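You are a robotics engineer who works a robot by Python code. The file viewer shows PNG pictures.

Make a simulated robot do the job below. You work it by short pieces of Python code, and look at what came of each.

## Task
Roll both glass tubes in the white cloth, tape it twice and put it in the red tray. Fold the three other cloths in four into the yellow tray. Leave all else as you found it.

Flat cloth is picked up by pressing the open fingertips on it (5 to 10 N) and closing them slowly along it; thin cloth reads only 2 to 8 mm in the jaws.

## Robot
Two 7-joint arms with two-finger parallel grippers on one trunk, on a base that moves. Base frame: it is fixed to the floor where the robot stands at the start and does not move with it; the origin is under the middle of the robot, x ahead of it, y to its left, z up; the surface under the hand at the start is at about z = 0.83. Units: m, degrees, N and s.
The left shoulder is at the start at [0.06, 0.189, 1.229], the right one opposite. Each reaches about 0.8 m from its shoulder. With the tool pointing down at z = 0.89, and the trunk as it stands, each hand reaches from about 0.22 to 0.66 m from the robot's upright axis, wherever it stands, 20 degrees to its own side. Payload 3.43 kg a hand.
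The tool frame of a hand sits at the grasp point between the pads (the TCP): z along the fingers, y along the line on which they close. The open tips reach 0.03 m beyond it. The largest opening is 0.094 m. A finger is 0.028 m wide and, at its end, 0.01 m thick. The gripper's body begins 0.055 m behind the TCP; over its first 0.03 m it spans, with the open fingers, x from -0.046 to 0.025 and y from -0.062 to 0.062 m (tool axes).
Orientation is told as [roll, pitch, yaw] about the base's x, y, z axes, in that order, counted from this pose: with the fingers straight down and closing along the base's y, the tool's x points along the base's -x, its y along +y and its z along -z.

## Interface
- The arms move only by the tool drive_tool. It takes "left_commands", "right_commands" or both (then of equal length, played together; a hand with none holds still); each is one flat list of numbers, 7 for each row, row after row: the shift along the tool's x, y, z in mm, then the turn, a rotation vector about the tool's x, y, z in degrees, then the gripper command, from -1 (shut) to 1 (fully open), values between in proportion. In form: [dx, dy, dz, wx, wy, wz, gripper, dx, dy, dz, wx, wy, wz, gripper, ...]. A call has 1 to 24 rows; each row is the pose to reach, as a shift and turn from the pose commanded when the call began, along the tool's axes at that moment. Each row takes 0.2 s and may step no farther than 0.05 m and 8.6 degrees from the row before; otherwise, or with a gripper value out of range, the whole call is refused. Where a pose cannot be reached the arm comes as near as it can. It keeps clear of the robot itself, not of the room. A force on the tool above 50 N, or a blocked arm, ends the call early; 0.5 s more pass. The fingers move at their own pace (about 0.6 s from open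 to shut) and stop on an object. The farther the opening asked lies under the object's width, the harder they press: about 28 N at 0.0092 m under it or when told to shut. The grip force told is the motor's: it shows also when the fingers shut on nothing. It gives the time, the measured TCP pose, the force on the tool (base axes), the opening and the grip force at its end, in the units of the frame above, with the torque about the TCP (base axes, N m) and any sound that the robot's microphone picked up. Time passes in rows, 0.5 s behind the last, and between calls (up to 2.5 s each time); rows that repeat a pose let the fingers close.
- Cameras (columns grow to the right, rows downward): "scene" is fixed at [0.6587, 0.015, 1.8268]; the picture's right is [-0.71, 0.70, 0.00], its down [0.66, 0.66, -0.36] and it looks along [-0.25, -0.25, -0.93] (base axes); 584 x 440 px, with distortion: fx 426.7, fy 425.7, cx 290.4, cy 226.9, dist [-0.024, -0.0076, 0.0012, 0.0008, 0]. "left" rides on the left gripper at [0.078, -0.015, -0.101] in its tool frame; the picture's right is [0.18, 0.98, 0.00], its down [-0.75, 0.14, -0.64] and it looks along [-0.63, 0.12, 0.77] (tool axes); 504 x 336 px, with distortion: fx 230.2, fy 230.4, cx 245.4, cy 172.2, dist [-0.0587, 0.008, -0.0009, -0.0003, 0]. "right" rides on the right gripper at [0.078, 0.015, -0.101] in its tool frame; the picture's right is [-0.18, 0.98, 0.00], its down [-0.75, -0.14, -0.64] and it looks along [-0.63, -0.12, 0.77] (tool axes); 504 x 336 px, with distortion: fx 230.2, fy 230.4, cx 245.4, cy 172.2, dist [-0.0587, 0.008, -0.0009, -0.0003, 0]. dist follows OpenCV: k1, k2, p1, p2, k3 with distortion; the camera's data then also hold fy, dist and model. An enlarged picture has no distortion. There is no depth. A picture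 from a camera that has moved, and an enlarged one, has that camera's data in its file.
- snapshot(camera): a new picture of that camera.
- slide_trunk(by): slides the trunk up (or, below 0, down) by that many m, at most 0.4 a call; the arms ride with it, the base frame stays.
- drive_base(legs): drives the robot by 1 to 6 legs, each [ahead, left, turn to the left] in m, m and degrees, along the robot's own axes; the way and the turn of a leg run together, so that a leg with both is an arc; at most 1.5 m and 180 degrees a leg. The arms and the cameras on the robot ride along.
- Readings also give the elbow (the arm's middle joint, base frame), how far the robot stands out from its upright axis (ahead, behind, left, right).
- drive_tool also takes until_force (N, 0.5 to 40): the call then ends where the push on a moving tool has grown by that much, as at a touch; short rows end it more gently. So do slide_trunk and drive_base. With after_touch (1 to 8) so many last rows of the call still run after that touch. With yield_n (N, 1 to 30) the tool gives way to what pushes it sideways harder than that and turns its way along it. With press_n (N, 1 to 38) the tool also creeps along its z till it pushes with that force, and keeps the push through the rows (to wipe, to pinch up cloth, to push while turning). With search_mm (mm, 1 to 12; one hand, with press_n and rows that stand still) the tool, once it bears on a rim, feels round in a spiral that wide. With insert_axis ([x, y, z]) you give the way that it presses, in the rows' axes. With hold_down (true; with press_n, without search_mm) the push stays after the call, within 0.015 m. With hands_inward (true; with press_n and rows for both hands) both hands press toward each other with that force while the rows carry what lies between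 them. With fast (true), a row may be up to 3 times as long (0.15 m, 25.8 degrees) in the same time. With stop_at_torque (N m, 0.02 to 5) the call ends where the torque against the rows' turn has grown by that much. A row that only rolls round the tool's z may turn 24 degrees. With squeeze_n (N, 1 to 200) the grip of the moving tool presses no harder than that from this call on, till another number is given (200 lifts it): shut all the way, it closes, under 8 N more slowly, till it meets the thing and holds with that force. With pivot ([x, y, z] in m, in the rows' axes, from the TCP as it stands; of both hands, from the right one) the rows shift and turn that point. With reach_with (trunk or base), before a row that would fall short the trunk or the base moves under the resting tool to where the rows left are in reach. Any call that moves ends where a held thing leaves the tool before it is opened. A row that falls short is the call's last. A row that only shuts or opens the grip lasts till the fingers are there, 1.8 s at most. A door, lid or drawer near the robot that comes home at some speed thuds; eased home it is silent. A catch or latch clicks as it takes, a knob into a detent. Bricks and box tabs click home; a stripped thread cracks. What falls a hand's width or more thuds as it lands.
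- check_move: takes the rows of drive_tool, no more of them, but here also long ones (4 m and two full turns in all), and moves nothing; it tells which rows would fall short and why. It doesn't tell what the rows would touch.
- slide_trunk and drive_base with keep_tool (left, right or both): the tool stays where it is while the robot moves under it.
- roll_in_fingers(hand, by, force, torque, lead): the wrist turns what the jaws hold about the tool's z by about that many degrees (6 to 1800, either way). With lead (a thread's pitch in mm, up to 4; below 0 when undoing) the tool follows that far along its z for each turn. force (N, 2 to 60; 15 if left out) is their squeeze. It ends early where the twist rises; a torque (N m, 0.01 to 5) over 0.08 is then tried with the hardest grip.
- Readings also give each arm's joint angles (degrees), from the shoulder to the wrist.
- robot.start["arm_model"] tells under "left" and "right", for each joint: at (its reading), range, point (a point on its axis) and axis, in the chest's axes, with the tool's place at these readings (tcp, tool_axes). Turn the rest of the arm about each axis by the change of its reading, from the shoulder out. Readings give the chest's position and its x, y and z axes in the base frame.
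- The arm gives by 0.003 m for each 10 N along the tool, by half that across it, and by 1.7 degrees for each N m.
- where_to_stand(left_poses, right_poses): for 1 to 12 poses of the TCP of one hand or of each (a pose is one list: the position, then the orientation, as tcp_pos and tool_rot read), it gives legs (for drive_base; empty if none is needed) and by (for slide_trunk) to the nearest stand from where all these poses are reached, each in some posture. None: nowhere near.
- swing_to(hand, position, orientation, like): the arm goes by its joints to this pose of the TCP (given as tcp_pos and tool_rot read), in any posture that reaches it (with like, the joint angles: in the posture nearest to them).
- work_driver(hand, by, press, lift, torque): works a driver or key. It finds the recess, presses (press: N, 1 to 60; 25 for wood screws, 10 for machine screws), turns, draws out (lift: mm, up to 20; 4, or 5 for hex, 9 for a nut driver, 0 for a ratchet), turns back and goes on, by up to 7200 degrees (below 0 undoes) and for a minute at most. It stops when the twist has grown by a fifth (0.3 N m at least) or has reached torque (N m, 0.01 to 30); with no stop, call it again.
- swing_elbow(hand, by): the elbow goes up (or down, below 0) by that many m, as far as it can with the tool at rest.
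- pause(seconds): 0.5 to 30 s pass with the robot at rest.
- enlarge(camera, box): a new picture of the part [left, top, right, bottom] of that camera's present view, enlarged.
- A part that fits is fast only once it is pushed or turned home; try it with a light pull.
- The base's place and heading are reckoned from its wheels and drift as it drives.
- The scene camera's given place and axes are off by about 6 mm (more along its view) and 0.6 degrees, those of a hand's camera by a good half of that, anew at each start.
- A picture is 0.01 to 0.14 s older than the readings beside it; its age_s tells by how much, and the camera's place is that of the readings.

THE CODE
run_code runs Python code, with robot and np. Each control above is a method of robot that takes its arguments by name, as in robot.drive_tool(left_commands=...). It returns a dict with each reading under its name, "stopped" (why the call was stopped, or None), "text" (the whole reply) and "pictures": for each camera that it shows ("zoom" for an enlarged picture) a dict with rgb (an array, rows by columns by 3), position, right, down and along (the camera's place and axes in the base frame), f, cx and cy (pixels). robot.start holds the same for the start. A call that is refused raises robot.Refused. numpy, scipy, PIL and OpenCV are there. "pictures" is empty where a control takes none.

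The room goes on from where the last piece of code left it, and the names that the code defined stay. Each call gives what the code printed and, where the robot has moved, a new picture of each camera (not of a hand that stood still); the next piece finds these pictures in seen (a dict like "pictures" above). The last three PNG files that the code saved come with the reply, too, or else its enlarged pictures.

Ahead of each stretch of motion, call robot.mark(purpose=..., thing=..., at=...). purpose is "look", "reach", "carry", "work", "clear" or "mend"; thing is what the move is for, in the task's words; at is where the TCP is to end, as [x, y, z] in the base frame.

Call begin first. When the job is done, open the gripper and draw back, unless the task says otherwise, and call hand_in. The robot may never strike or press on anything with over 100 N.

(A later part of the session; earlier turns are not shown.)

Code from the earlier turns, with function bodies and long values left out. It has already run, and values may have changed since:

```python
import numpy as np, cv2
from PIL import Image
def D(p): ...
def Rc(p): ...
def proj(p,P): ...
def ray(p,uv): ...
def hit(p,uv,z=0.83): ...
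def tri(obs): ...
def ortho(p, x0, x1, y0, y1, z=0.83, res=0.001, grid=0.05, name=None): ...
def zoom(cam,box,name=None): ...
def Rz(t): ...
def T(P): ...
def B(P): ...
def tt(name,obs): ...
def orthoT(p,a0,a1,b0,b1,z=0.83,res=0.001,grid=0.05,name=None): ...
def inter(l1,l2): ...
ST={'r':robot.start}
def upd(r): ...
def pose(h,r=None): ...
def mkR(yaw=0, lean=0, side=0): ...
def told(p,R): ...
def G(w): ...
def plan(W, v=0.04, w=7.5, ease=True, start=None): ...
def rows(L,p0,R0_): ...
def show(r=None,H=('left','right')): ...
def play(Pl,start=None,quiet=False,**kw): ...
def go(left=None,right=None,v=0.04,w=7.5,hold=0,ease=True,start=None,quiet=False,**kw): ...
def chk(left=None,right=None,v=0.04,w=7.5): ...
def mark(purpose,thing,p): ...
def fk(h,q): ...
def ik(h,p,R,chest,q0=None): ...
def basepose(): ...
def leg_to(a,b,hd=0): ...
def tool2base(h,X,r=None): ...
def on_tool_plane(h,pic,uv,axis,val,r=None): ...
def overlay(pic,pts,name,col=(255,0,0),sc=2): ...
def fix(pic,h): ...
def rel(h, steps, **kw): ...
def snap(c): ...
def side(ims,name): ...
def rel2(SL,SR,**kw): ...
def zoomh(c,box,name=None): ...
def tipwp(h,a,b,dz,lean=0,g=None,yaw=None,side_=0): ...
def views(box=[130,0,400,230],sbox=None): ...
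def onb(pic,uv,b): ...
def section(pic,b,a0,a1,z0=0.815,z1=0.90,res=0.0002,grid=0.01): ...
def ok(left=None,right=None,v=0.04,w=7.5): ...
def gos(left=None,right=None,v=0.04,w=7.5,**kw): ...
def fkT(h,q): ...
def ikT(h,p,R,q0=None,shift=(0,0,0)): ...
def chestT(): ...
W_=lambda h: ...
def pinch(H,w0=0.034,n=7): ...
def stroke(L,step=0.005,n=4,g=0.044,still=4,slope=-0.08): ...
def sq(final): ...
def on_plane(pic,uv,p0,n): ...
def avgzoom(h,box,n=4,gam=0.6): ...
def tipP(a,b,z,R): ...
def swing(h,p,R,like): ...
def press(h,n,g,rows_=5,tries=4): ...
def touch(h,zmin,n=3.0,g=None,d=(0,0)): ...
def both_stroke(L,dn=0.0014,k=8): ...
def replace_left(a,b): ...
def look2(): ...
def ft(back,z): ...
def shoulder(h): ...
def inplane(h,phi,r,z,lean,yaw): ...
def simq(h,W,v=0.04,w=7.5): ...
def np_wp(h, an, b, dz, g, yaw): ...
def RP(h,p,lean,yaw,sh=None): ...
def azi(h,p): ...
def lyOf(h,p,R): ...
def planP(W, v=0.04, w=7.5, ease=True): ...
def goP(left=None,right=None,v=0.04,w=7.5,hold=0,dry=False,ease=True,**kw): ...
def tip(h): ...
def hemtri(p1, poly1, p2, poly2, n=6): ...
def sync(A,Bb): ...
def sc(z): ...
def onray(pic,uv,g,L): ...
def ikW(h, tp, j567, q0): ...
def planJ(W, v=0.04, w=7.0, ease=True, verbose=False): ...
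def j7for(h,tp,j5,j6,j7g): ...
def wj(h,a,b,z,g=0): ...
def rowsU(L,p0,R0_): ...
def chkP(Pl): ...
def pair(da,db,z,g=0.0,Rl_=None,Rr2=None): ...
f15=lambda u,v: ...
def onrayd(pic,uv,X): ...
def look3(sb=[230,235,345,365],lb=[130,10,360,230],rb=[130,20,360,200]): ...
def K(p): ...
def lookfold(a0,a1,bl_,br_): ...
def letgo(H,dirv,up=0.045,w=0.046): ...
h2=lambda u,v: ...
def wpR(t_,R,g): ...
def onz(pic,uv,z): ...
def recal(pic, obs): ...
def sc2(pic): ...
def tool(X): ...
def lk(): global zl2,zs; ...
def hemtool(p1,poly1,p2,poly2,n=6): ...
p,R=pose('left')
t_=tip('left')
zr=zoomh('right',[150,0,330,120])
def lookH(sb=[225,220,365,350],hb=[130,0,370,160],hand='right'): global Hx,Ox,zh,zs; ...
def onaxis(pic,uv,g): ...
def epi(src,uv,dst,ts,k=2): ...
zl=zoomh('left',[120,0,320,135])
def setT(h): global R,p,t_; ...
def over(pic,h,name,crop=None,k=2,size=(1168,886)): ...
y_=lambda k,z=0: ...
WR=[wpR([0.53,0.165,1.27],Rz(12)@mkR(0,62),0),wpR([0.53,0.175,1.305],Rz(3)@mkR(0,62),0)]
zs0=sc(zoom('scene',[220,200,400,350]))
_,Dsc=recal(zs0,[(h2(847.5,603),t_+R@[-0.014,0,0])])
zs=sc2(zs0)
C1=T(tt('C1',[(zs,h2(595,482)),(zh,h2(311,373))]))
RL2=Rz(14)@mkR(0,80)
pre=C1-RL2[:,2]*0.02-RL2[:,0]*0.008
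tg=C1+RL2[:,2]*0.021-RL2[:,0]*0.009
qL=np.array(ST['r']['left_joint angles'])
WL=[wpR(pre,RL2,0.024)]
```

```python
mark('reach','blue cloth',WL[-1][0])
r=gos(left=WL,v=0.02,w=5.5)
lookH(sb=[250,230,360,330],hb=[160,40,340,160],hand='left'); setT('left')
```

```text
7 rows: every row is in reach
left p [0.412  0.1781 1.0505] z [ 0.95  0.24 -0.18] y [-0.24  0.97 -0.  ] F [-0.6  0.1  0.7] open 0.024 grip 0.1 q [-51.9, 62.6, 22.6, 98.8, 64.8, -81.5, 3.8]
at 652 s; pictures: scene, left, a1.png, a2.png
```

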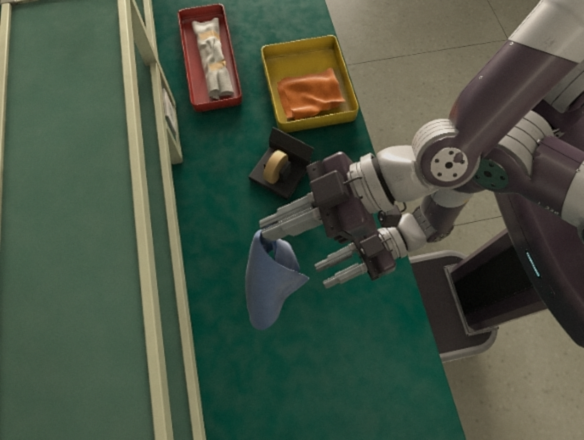

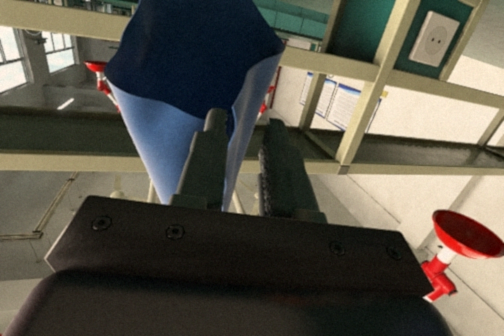

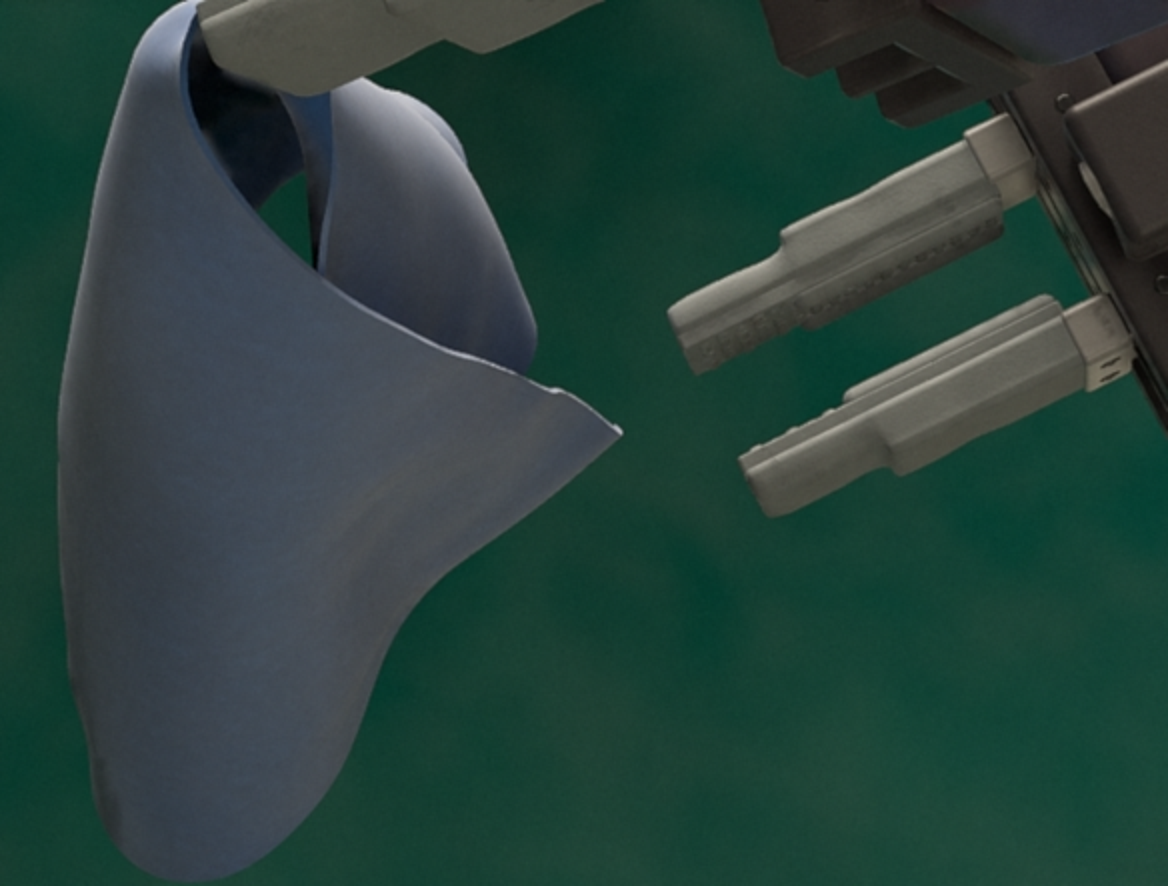

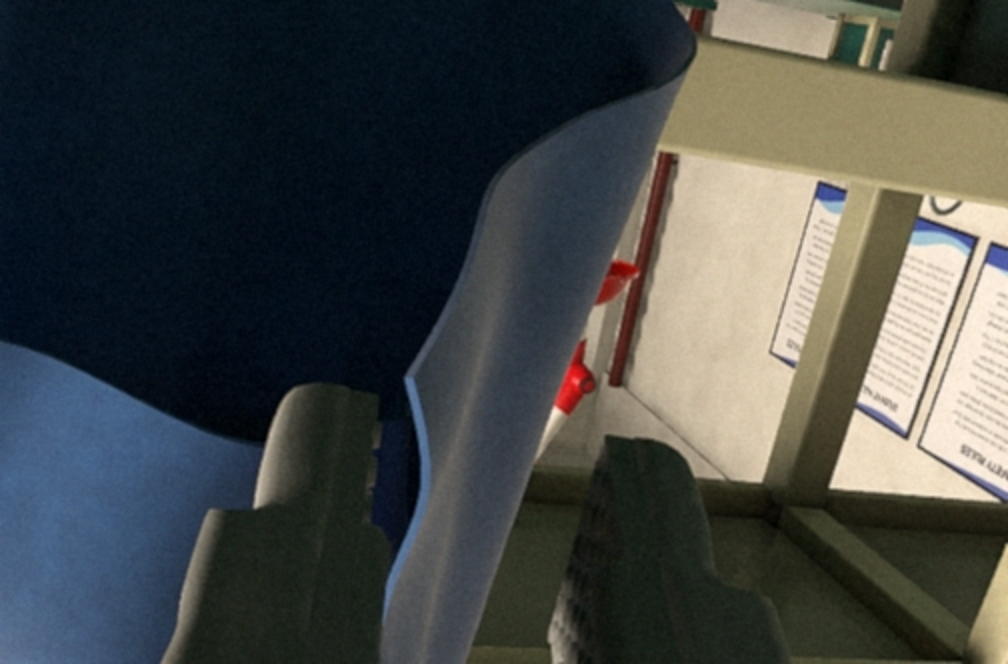

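```python
zs0=sc(zoom('scene',[250,230,360,330])); _,Dsc=recal(zs0,[(h2(710.5,403),t_+R@[-0.014,0,0])]); print(Dsc); zs=sc2(zs0)
C1=T(tt('C1',[(zs,h2(622,432)),(zh,h2(408,378))])); print(tool(C1))
hemtool(zh,[h2(408,378),h2(455,290),h2(495,185)],zs,[h2(622,432),h2(520,522),h2(435,583),h2(390,650)],n=4)
hemtool(zh,[h2(408,378),h2(425,470),h2(415,535),h2(390,600)],zs,[h2(622,432),h2(560,391),h2(530,380),h2(440,348)],n=4)
```

```text
[-0.003  -0.0048  0.0015]
C1 [0.4604 0.1811 1.0339] [array([-1.2, -2.7]), array([ 4.8, -0.2])]
[ 7.9 -8.9 19.9]
[408. 378.] [622. 432.] [0.46  0.181 1.034] [ 7.9 -8.9 19.9] 8.9
[441. 315.] [595. 455.] [0.466 0.185 1.027] [13.5 -6.9 27.6] 0.1
[469. 251.] [541. 502.] [0.48  0.191 1.021] [17.3 -3.9 42.9] 0.2
[494. 184.] [464. 561.] [0.498 0.199 1.014] [20.6 -0.8 64. ] 0.1
[408. 378.] [610. 424.] [0.462 0.18  1.035] [  7.  -10.1  21.5] 0.2
[421. 453.] [616. 428.] [0.462 0.184 1.044] [-2.7 -6.7 20.3] 0.1
[416. 528.] [610. 424.] [0.464 0.185 1.056] [-14.7  -5.7  20.8] 0.1
[390. 600.] [587. 409.] [0.469 0.185 1.07 ] [-29.   -7.6  23. ] 0.4
at 652 s; pictures: 1090_zoom.png
```

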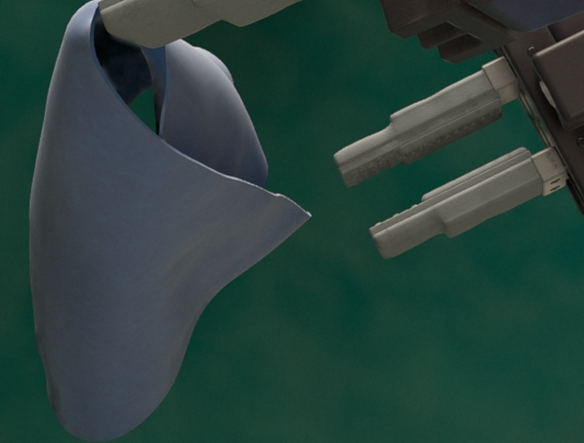

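```python
d=R@np.array([0.0,-0.0055,0.041])
mark('reach','blue cloth',p+d)
r=rel('left',[(R@np.array([0,-0.005,0.008]),0.024),(R@np.array([0,-0.0065,0.021]),0.024),(R@np.array([0,-0.006,0.034]),0.024),(d,0.024)])
lookH(sb=[250,230,360,330],hb=[160,60,340,180],hand='left'); setT('left')
```

```text
left p [0.4518 0.1835 1.0431] z [ 0.96  0.24 -0.18] y [-0.24  0.97 -0.  ] F [-0.6  0.2  0.6] open 0.024 grip 0.0 q [-46.1, 65.4, 20.8, 93.8, 59.4, -79.8, 0.0]
at 654 s; pictures: scene, left, a1.png, a2.png
```

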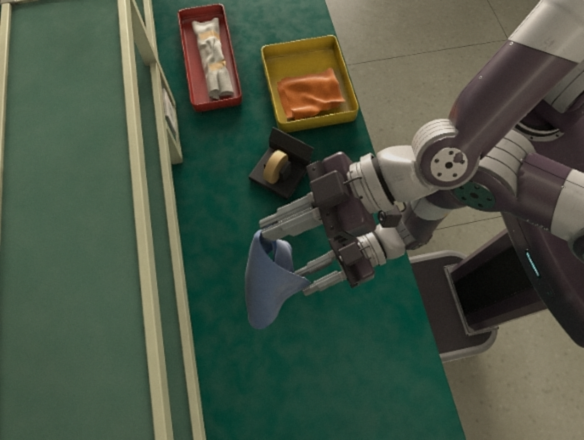

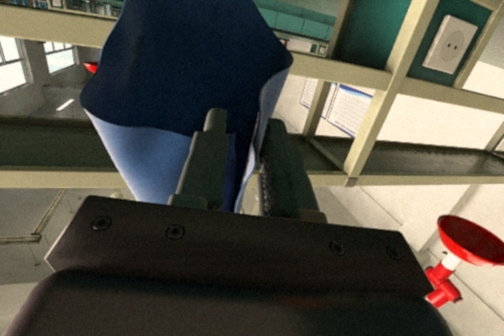

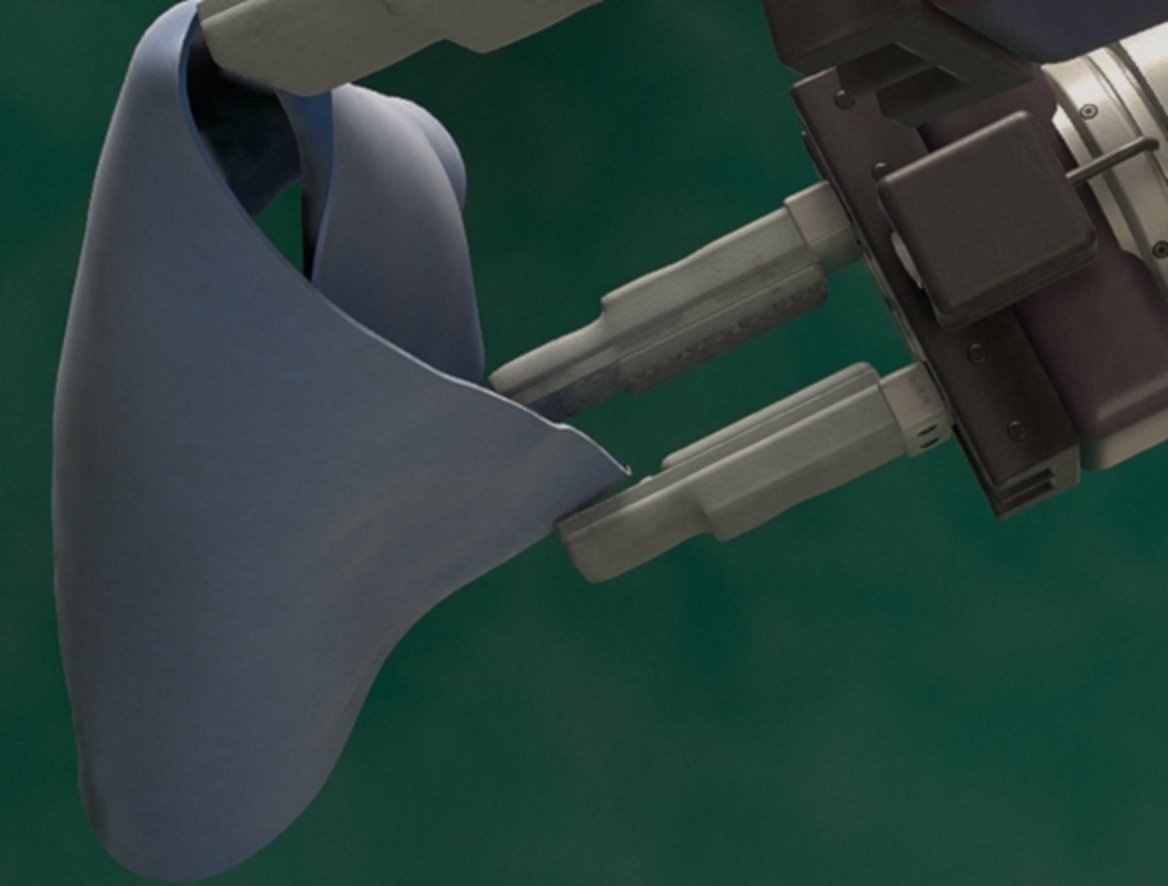

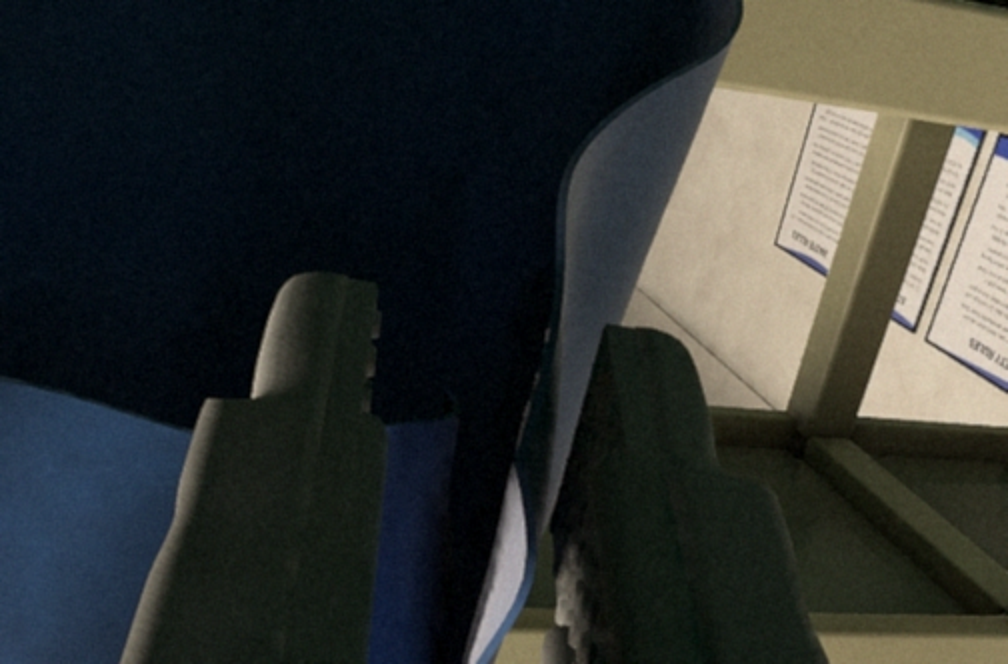

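```python
mark('reach','blue cloth',p)
y_=lambda k,z=0:R@np.array([0,k,z])
r=rel('left',[(y_(0.003),0.012),(y_(0.005),0.003),(y_(0.005),0.0),(y_(0.005),0.0)])
assert r['left_opening']>0.001
WL=[(np.array([0.49,0.29,1.08]),68,-20,0),(np.array([0.52,0.34,1.14]),42,-55,0),(np.array([0.535,0.357,1.154]),16,-90,0)]
WR=[(np.array([0.53,0.135,1.27]),58,25,0),(np.array([0.53,0.08,1.20]),38,58,0),(np.array([0.535,0.072,1.146]),16,90,0)]
Pl=goP(left=WL,right=WR,v=0.03,w=7,dry=True)
print(np.round([np.linalg.norm((a[0]+a[1][:,2]*0.03)-(b[0]+b[1][:,2]*0.03)) for a,b in zip(Pl['left'],Pl['right'])],3))
```

```text
left p [0.4511 0.1873 1.0436] z [ 0.95  0.24 -0.17] y [-0.25  0.97 -0.  ] F [-0.6 -0.2  0.5] open 0.002 grip 27.9 q [-45.8, 65.2, 21.1, 94.1, 59.5, -80.2, 0.5]
19 rows: every row is in reach
[0.265 0.256 0.251 0.25  0.249 0.247 0.248 0.25  0.254 0.259 0.263 0.267 0.27  0.274 0.277 0.281 0.283 0.285 0.285]
at 656 s; pictures: scene, left
```

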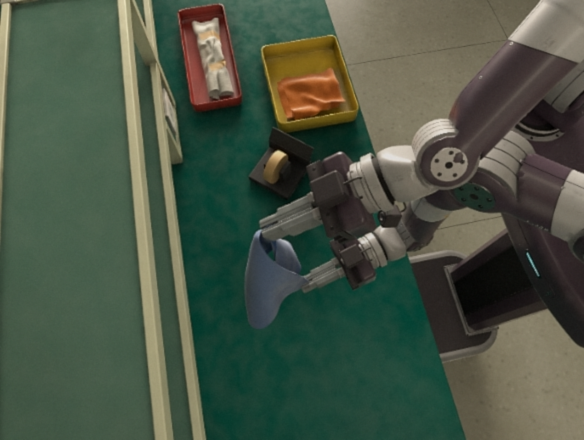

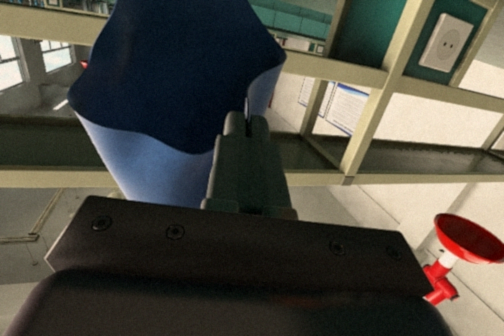

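```python
mark('work','blue cloth',WL[-1][0])
r=play(Pl)
robot.pause(seconds=0.8)
def look2(sb=[190,190,420,420],lb=[60,0,440,250],rb=[60,0,440,250]):
    global zs,zl,zr
    zs=sc(zoom('scene',sb)); zl=zoomh('left',lb); zr=zoomh('right',rb)
    side([Image.fromarray(zr['rgb']).resize((756,498)),Image.fromarray(zl['rgb']).resize((756,498))],'a2.png')
    Image.fromarray(zs['rgb']).resize((1168,886)).save('a1.png')
look2(); print(np.linalg.norm(tip('left')-tip('right')))
```

```text
left p [0.5273 0.3579 1.1815] z [ 0.28 -0.01 -0.96] y [0.96 0.01 0.28] F [-0.3  0.1  0. ] open 0.002 grip 27.8 q [-2.8, 36.2, 6.4, 89.1, 0.5, 32.2, -88.1]
right p [0.5268 0.0717 1.1748] z [ 0.28  0.04 -0.96] y [-0.96  0.01 -0.28] F [-0.6  0.1  0. ] open 0.002 grip 28.2 q [-7.5, 38.2, 3.6, 91.3, -0.4, 30.6, -81.1]
0.2848174183276607
at 663 s; pictures: scene, right, left, a2.png, a1.png
```

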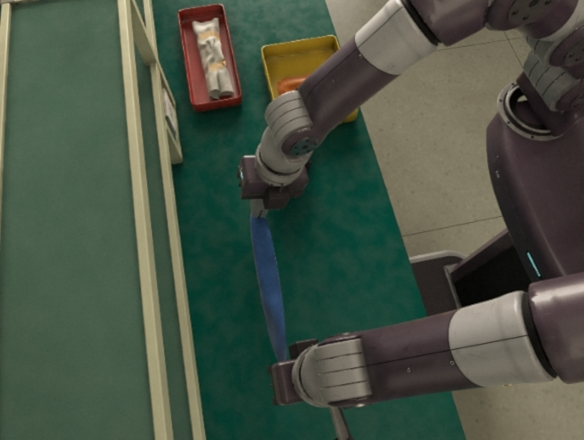

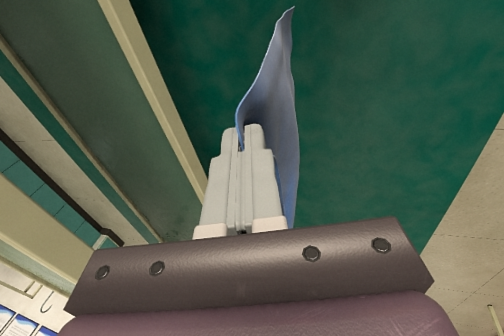

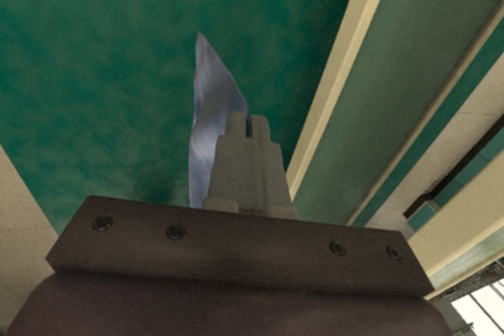

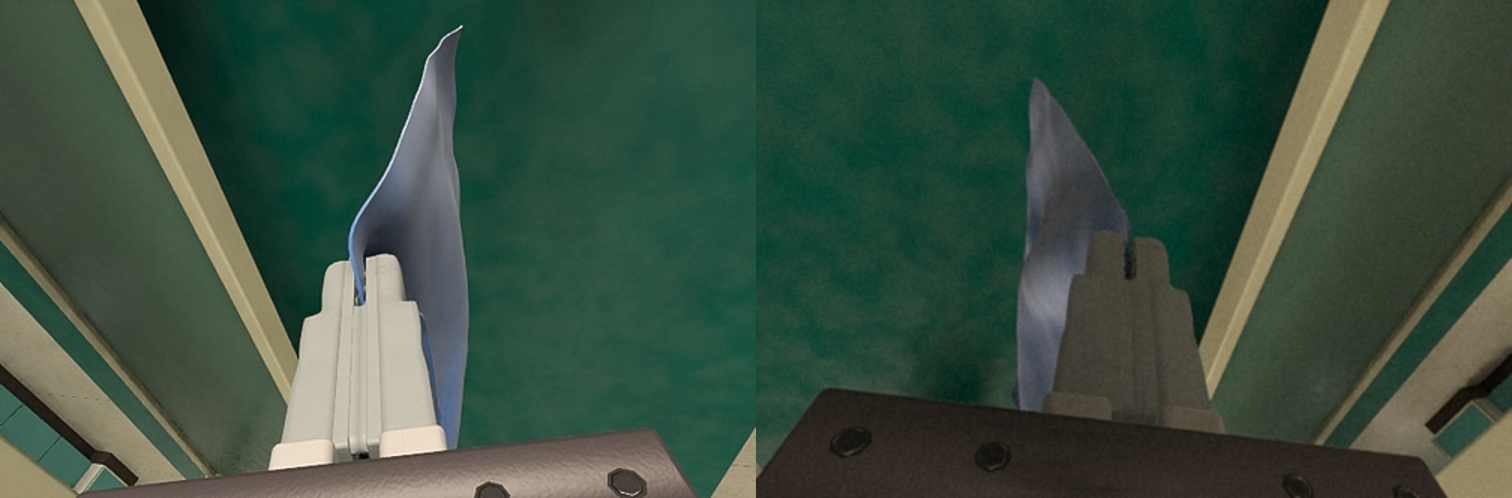

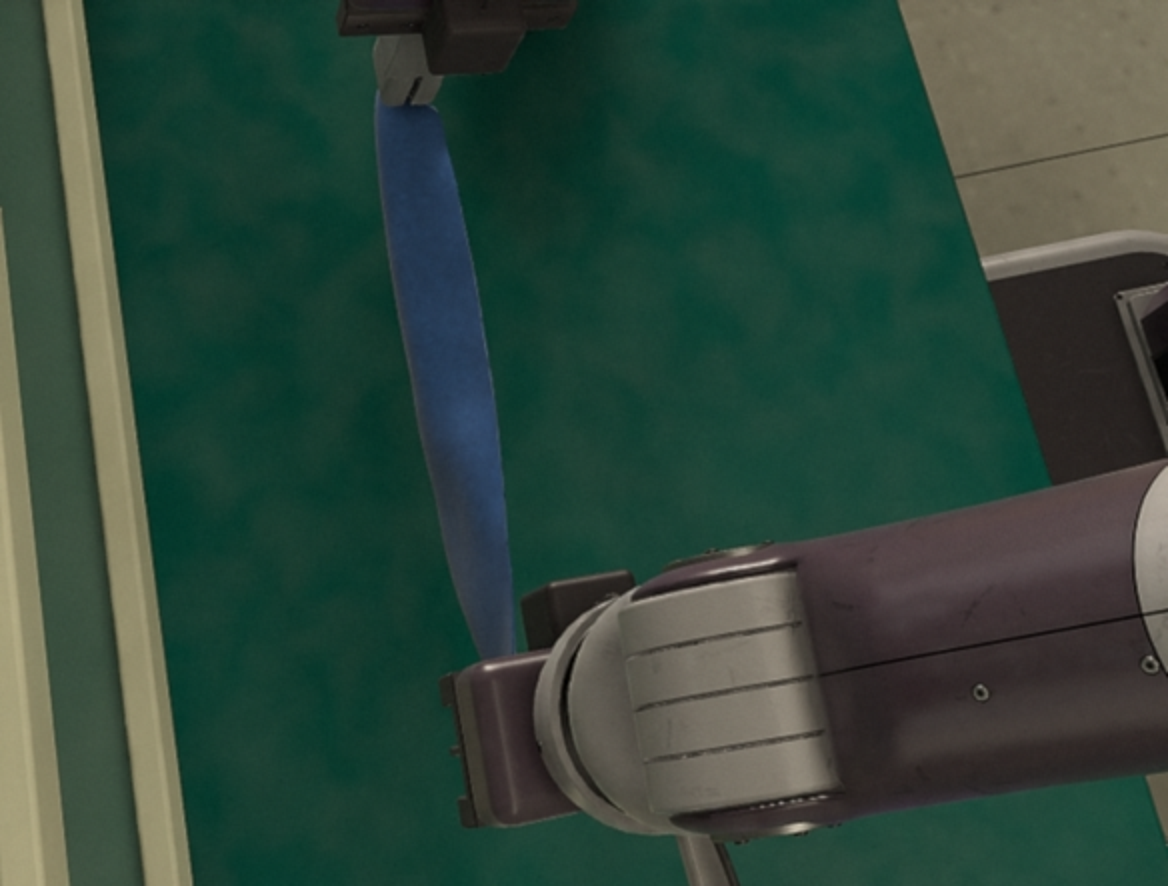

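```python
def tst(WL,WR):
    Pl=planP({'left':WL,'right':WR},0.04,7.5,True); return chkP(Pl)
for sep in (0.138,0.125,0.115,0.105):
  for an in (0.33,0.38):
    for bm in (0.215,0.16):
        WL=[(np.array([an+sep,0.33,0.95]),0,-150,0.04),(np.array([an+sep,bm,0.90]),0,-180,0.04),(np.array([an+sep,bm,0.838]),0,-180,0.04),(np.array([an+sep-0.05,bm,1.05]),0,-180,0.0)]
        WR=[(np.array([an,0.1,0.95]),0,30,0.04),(np.array([an,bm,0.90]),0,0,0.04),(np.array([an,bm,0.83]),0,0,0.04),(np.array([an-0.05,bm,1.045]),0,0,0.0)]
        print(sep,an,bm,end=' '); tst(WL,WR)
```

```text
0.138 0.33 0.215 22 rows: left hand would fall short: row 14, 16 (row 14: the arm would meet the other arm; short by 0.013 m and 1.0 degrees; another posture of the arm reaches the last pose; with reach_with the robot looks for a place from which the rows are in reach)
0.138 0.33 0.16 23 rows: left hand would fall short: row 15 (row 15: the arm would meet the other arm; short by 0.03 m and 2.0 degrees; another posture of the arm reaches the last pose; with reach_with the robot looks for a place from which the rows are in reach)
0.138 0.38 0.215 22 rows: every row is in reach
0.138 0.38 0.16 22 rows: left hand would fall short: row 14, 15, 16, 17, 18 (row 14: the arm would meet the other arm; short by 0.007 m and 1.0 degrees; another posture of the arm reaches the last pose; with reach_with the robot looks for a place from which the rows are in reach)
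0.125 0.33 0.215 22 rows: left hand would fall short: row 14 (row 14: the arm would meet the other arm; short by 0.013 m and 1.0 degrees; another posture of the arm reaches the last pose; with reach_with the robot looks for a place from which the rows are in reach)
0.125 0.33 0.16 23 rows: left hand would fall short: row 15 (row 15: the arm would meet the other arm; short by 0.023 m and 1.0 degrees; another posture of the arm reaches the last pose; with reach_with the robot looks for a place from which the rows are in reach)
0.125 0.38 0.215 22 rows: every row is in reach
0.125 0.38 0.16 22 rows: left hand would fall short: row 14, 15, 16, 17, 18, 19 (row 14: the arm would meet the other arm; short by 0.01 m and 1.0 degrees; another posture of the arm reaches the last pose; with reach_with the robot looks for a place from which the rows are in reach)
0.115 0.33 0.215 22 rows: left hand would fall short: row 14 (row 14: the arm would meet the other arm; short by 0.024 m and 3.0 degrees; another posture of the arm reaches the last pose; with reach_with the robot looks for a place from which the rows are in reach)
0.115 0.33 0.16 23 rows: left hand would fall short: row 15 (row 15: the arm would meet the other arm; short by 0.023 m and 2.0 degrees; another posture of the arm reaches the last pose; with reach_with the robot looks for a place from which the rows are in reach)
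0.115 0.38 0.215 22 rows: left hand would fall short: row 14 (row 14: the arm would meet the other arm; short by 0.014 m and 1.0 degrees; another posture of the arm reaches the last pose; with reach_with the robot looks for a place from which the rows are in reach)
0.115 0.38 0.16 22 rows: every row is in reach
0.105 0.33 0.215 22 rows: left hand would fall short: row 14 (row 14: the arm would meet the other arm; short by 0.026 m and 3.0 degrees; another posture of the arm reaches the last pose; with reach_with the robot looks for a place from which the rows are in reach)
0.105 0.33 0.16 23 rows: left hand would fall short: row 14, 15 (row 14: the arm would meet the other arm; short by 0.004 m and 0.0 degrees; another posture of the arm reaches the last pose; with reach_with the robot looks for a place from which the rows are in reach)
0.105 0.38 0.215 22 rows: left hand would fall short: row 14, 16 (row 14: the arm would meet the other arm; short by 0.018 m and 2.0 degrees; another posture of the arm reaches the last pose; with reach_with the robot looks for a place from which the rows are in reach)
0.105 0.38 0.16 22 rows: left hand would fall short: row 14 (row 14: the arm would meet the other arm; short by 0.013 m and 1.0 degrees; another posture of the arm reaches the last pose; with reach_with the robot looks for a place from which the rows are in reach)
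at 663 s; pictures: scene
```

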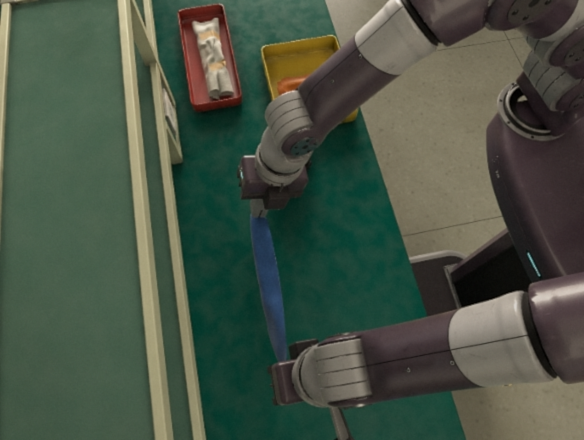

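```python
def tst2(sep,an,bm,dz,rot=0):
    u=np.array([np.cos(np.radians(rot)),np.sin(np.radians(rot)),0]); N=np.array([an,bm,0]); F=N+u*sep; Z=lambda z:np.array([0,0,z+dz])
    WL=[(F+[0,0.1,0]+Z(0.95),0,-150+rot,0.04),(F+Z(0.90),0,-180+rot,0.04),(F+Z(0.838),0,-180+rot,0.04),(F+Z(0.95),0,-180+rot,0.0)]
    WR=[(N+[0,-0.1,0]+Z(0.95),0,30+rot,0.04),(N+Z(0.90),0,rot,0.04),(N+Z(0.83),0,rot,0.04),(N+Z(0.945),0,rot,0.0)]
    Pl=planP({'left':WL,'right':WR},0.04,7.5,True); N_=len(Pl['left']); idx=np.unique(np.linspace(0,N_-1,min(N_,24)).round().astype(int))
    t=robot.check_move(**{h+'_commands':rowsU([Pl[h][i] for i in idx],*pose(h)) for h in Pl})['text']; return t[:110]
for sep in (0.12,0.108):
  for dz,rot in ((0.1,0),(0.16,0),(0,20),(0.1,15)):
    for an,bm in ((0.33,0.20),(0.38,0.215),(0.31,0.26),(0.31,0.14)):
        print(sep,dz,rot,an,bm,tst2(sep,an,bm,dz,rot))
```

```text
0.12 0.1 0 0.33 0.2 left hand would fall short: row 14, 15, 16 (row 14: the arm would meet the other arm; short by 0.006 m and 0.0
0.12 0.1 0 0.38 0.215 every row is in reach
0.12 0.1 0 0.31 0.26 left hand would fall short: row 14, 15, 16 (row 14: the arm would meet the other arm; short by 0.008 m and 1.0
0.12 0.1 0 0.31 0.14 left hand would fall short: row 14, 15 (row 14: the arm would meet the other arm; short by 0.005 m and 0.0 deg
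0.12 0.16 0 0.33 0.2 every row is in reach
0.12 0.16 0 0.38 0.215 every row is in reach
0.12 0.16 0 0.31 0.26 every row is in reach
0.12 0.16 0 0.31 0.14 every row is in reach
0.12 0 20 0.33 0.2 every row is in reach
0.12 0 20 0.38 0.215 every row is in reach
0.12 0 20 0.31 0.26 every row is in reach
0.12 0 20 0.31 0.14 every row is in reach
0.12 0.1 15 0.33 0.2 every row is in reach
0.12 0.1 15 0.38 0.215 every row is in reach
0.12 0.1 15 0.31 0.26 every row is in reach
0.12 0.1 15 0.31 0.14 every row is in reach
0.108 0.1 0 0.33 0.2 left hand would fall short: row 14, 15, 16 (row 14: the arm would meet the other arm; short by 0.011 m and 1.0
0.108 0.1 0 0.38 0.215 every row is in reach
0.108 0.1 0 0.31 0.26 left hand would fall short: row 14, 15, 16 (row 14: the arm would meet the other arm; short by 0.01 m and 1.0 
0.108 0.1 0 0.31 0.14 every row is in reach
0.108 0.16 0 0.33 0.2 every row is in reach
0.108 0.16 0 0.38 0.215 right hand would fall short: row 19 (row 19: the arm would meet the other arm; short by 0.003 m and 0.0 degree
0.108 0.16 0 0.31 0.26 every row is in reach
0.108 0.16 0 0.31 0.14 every row is in reach
0.108 0 20 0.33 0.2 every row is in reach
0.108 0 20 0.38 0.215 every row is in reach
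0.108 0 20 0.31 0.26 every row is in reach
0.108 0 20 0.31 0.14 every row is in reach
0.108 0.1 15 0.33 0.2 every row is in reach
0.108 0.1 15 0.38 0.215 every row is in reach
0.108 0.1 15 0.31 0.26 every row is in reach
0.108 0.1 15 0.31 0.14 every row is in reach
at 663 s; pictures: scene
```

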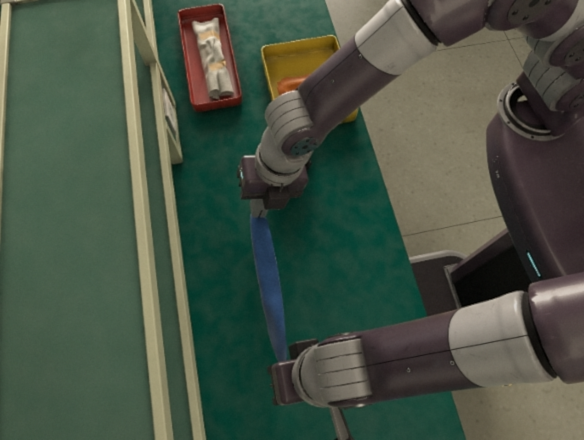

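```python
ROT=18.0; U=np.array([np.cos(np.radians(ROT)),np.sin(np.radians(ROT)),0]); V=np.array([-U[1],U[0],0]); CEN=np.array([0.52,0.25,0])
def duo(s,z,lean,hw,g=0.0,dv=0.0):
    c=CEN+U*s+V*dv
    return (c+V*hw+[0,0,z+0.004],lean,-90+ROT,g),(c-V*hw+[0,0,z-0.004],lean,90+ROT,g)
W=[duo(0.02,1.125,14,0.149)]
mark('work','blue cloth',W[-1][0][0])
r=goP(left=[w[0] for w in W],right=[w[1] for w in W],v=0.015,w=5)
robot.pause(seconds=0.8)
look2(); print(np.linalg.norm(tip('left')-tip('right')))
```

```text
6 rows: every row is in reach
left p [0.4868 0.3978 1.1589] z [ 0.24  0.01 -0.97] y [0.92 0.3  0.23] F [ 0.9 -3.5  0.2] open 0.002 grip 28.2 q [1.7, 31.9, 10.2, 97.1, -0.1, 26.9, -74.5]
right p [0.5788 0.1157 1.1502] z [ 0.23  0.05 -0.97] y [-0.92 -0.31 -0.24] F [-2.   3.2 -0.2] open 0.002 grip 27.3 q [-11.1, 53.7, -0.9, 71.5, -0.1, 41.8, -96.6]
0.2957882428863499
at 667 s; pictures: scene, right, left, a2.png, a1.png
```

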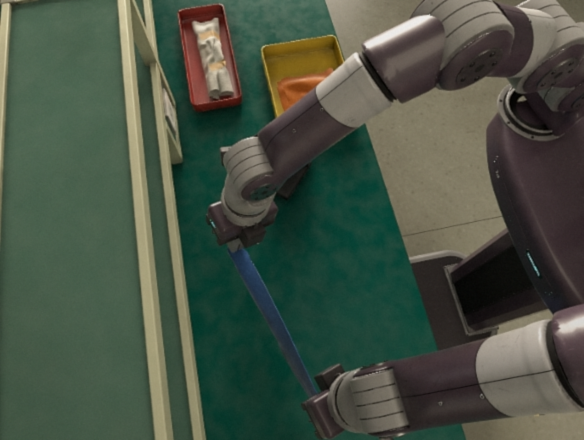

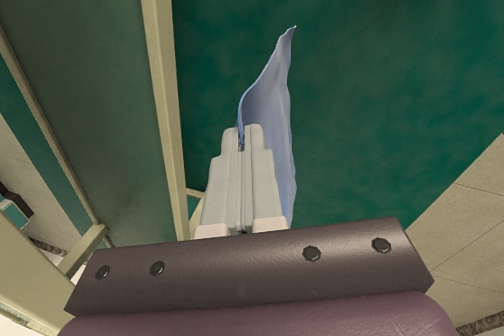

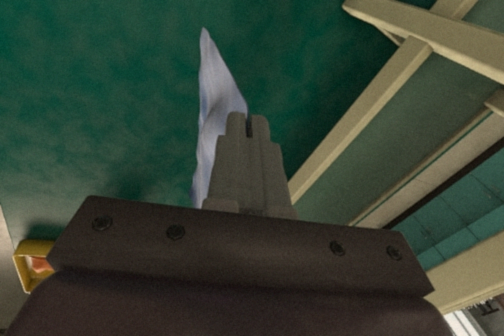

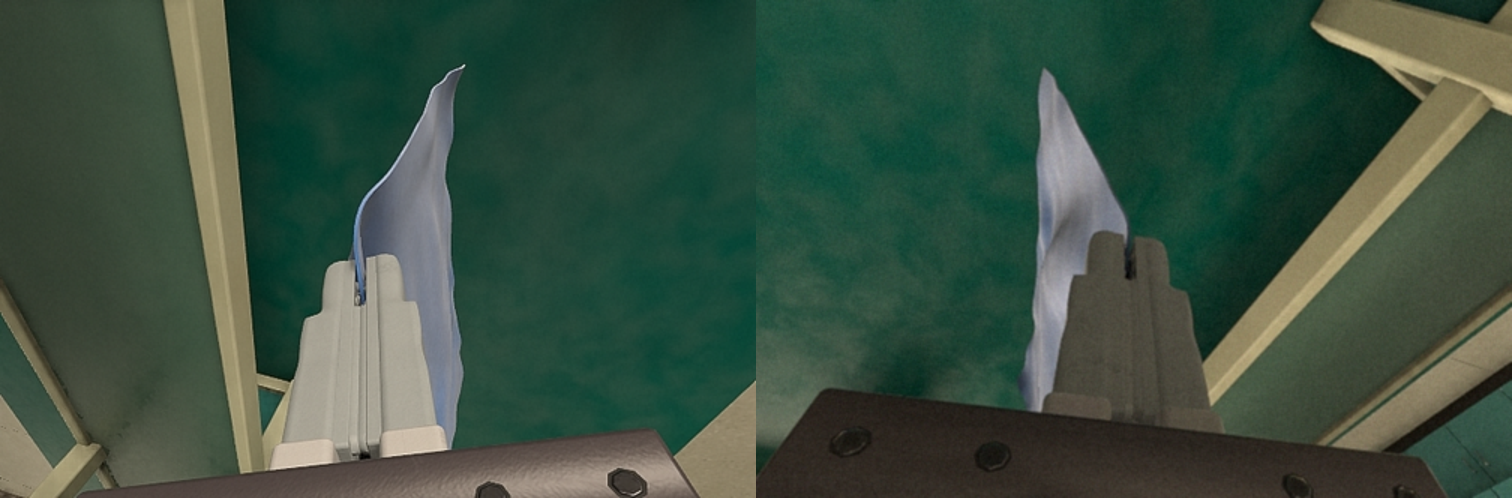

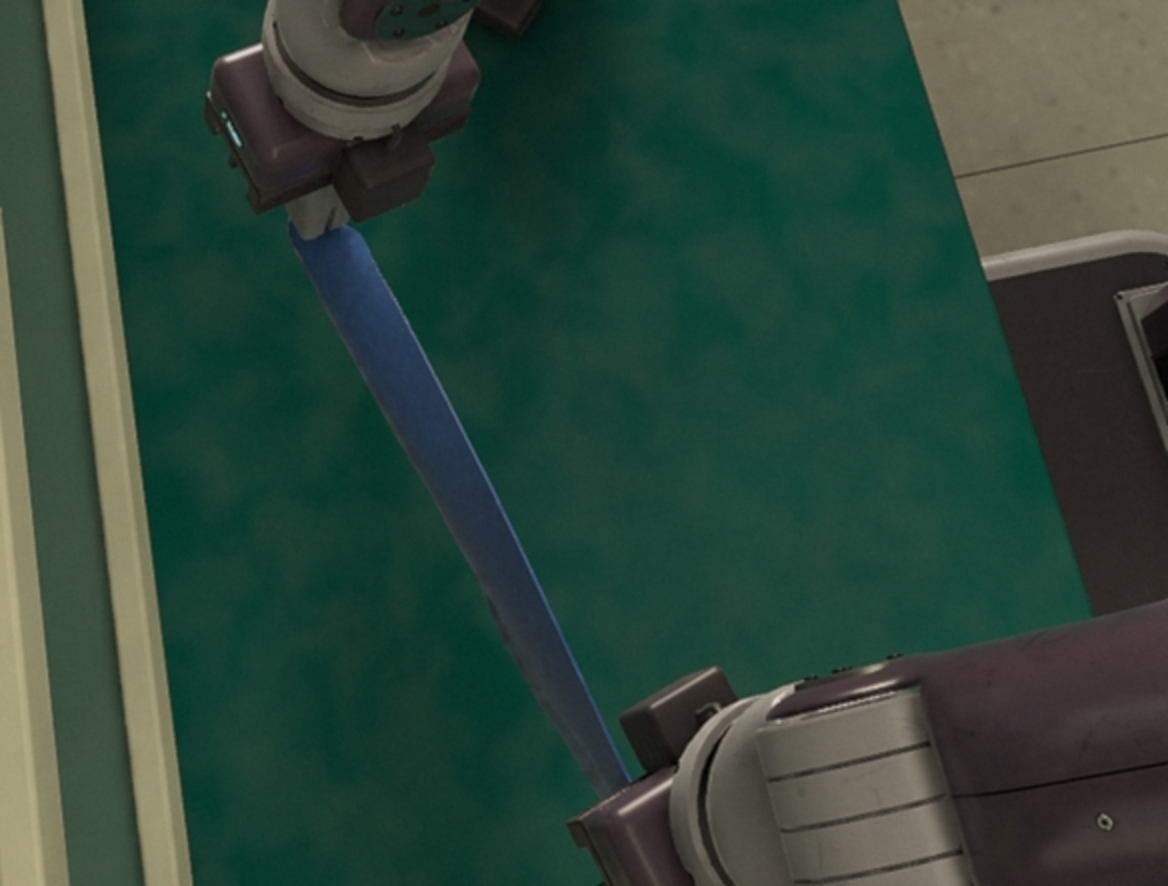

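```python
zr=zoomh('right',[200,10,380,130]); zl=zoomh('left',[120,10,300,130])
side([Image.fromarray(zr['rgb']).resize((756,498)),Image.fromarray(zl['rgb']).resize((756,498))],'a2.png')
f15=lambda u,v:((u+0.5)/1.5-0.5,(v+0.5)/1.5-0.5)
Rp_=snap('right'); Lp=snap('left')
def uvz(X): X=X-CEN; return np.array([X@U,X@V,X[2]]).round(4)
def onv(pic,uv,v):
    o=T(pic['position']); d=T(ray(pic,uv)[0]); return o+d*((v-(o-CEN)@V)/(d@V))
print(uvz(tip('right')),uvz(tip('left')))
for v in (-0.15,-0.16,-0.17): print('right',v,[uvz(onv(Rp_,uv,v)) for uv in [(296,26),(281,40),(262,74)]])
for v in (0.15,0.16,0.17): print('left',v,[uvz(onv(Lp,uv,v)) for uv in [(203,28),(215,48),(230,75)]])
for L in (0.25,0.26,0.27): print(L,uvz(onray(Rp_,(296,26),tip('right'),L)),uvz(onray(Lp,(203,28),tip('left'),L)))
```

```text
[ 0.0215 -0.1467  1.1211] [0.021  0.1489 1.1298]
right -0.15 [array([ 0.0203, -0.15  ,  0.638 ]), array([ 0.0367, -0.15  ,  0.786 ]), array([ 0.0352, -0.15  ,  0.9803])]
right -0.16 [array([ 0.0144, -0.16  ,  0.7185]), array([ 0.0286, -0.16  ,  0.8469]), array([ 0.0273, -0.16  ,  1.0154])]
right -0.17 [array([ 0.0085, -0.17  ,  0.799 ]), array([ 0.0205, -0.17  ,  0.9078]), array([ 0.0194, -0.17  ,  1.0505])]
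left 0.15 [array([0.0151, 0.15  , 0.8691]), array([0.022 , 0.15  , 0.9571]), array([0.027, 0.15 , 1.035])]
left 0.16 [array([0.0107, 0.16  , 0.9144]), array([0.0168, 0.16  , 0.9919]), array([0.0212, 0.16  , 1.0605])]
left 0.17 [array([0.0062, 0.17  , 0.9596]), array([0.0116, 0.17  , 1.0267]), array([0.0154, 0.17  , 1.0861])]
0.25 [ 0.0029 -0.1793  0.8739] [0.014  0.1524 0.8799]
0.26 [ 0.0037 -0.178   0.8636] [0.015  0.1502 0.8698]
0.27 [ 0.0045 -0.1767  0.8533] [0.016  0.1479 0.8598]
at 667 s; pictures: a2.png
```

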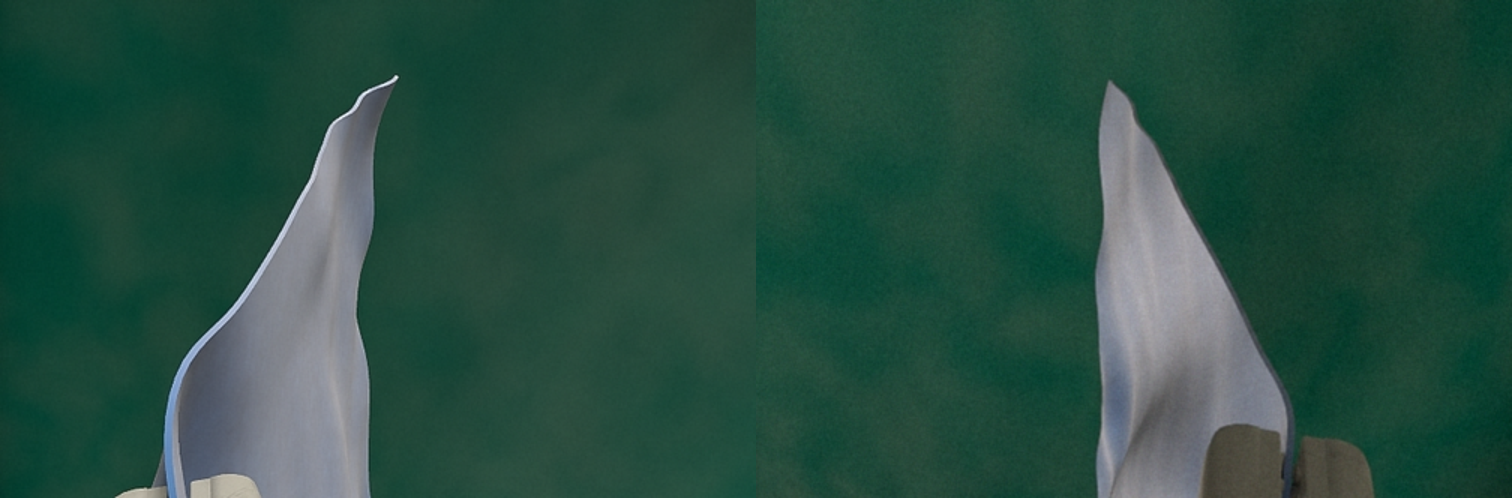

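```python
hw=0.1455
W=[duo(-0.12,1.125,10,hw),duo(-0.215,1.115,6,hw)]
mark('work','blue cloth',duo(0.012,0.928,8,hw)[0][0])
r=goP(left=[w[0] for w in W],right=[w[1] for w in W],v=0.026,w=5)
W=[duo(-0.195,1.090,5,hw),duo(-0.158,1.060,5,hw),duo(-0.092,1.005,5,hw),duo(-0.028,0.955,6,hw),duo(0.012,0.928,8,hw)]
r=goP(left=[w[0] for w in W],right=[w[1] for w in W],v=0.018,w=5)
def orthoU(p,s0,s1,v0,v1,z=0.833,res=0.0006,grid=0.02):
    q=dict(p); M=np.array([U,V,[0,0,1]])
    q['position']=M@(T(p['position'])-CEN)
    for k in ['right','down','along']: q[k]=M@T(p[k])
    return ortho(q,s0,s1,v0,v1,z,res,grid,None)
def lookU(s0=-0.26,s1=0.06,sb=[200,200,440,420],hs=None):
    global zs,Lp,Rp_
    zs=sc2(sc(zoom('scene',sb))); Lp=snap('left'); Rp_=snap('right')
    side([Image.fromarray(zs['rgb']),orthoU(zs,s0,s1,-0.22,0.22)],'a1.png')
    h0,h1=hs or (s0,s1)
    side([orthoU(Lp,h0,h1,0.04,0.22,z=0.836,res=0.0004),orthoU(Rp_,h0,h1,-0.22,-0.04,z=0.829,res=0.0004)],'a2.png')
lookU()
```

```text
10 rows: every row is in reach
left p [0.266  0.3229 1.1484] z [ 0.11 -0.02 -0.99] y [0.95 0.31 0.1 ] F [ 0.2 -1.1  0.5] open 0.002 grip 28.2 q [-13.2, 4.2, 22.0, 135.2, -0.8, 12.1, -58.8]
right p [0.3561 0.0434 1.1401] z [ 0.11  0.01 -0.99] y [-0.95 -0.31 -0.11] F [-0.8  0.9  0.2] open 0.002 grip 28.2 q [-6.8, 18.7, 15.5, 120.7, -0.2, 18.8, -100.3]
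18 rows: every row is in reach
left p [0.4831 0.3922 0.9607] z [ 0.13  0.   -0.99] y [0.94 0.31 0.13] F [ 0.  -0.9  0.2] open 0.002 grip 27.7 q [1.1, 58.2, 18.1, 80.2, 0.0, 15.8, -73.6]
right p [0.5721 0.1139 0.9526] z [ 0.14  0.03 -0.99] y [-0.94 -0.3  -0.14] F [-1.2  0.7 -0.1] open 0.002 grip 28.1 q [-11.1, 79.8, 2.7, 53.3, -0.3, 36.2, -95.8]
at 674 s; pictures: scene, right, left, a1.png, a2.png
```

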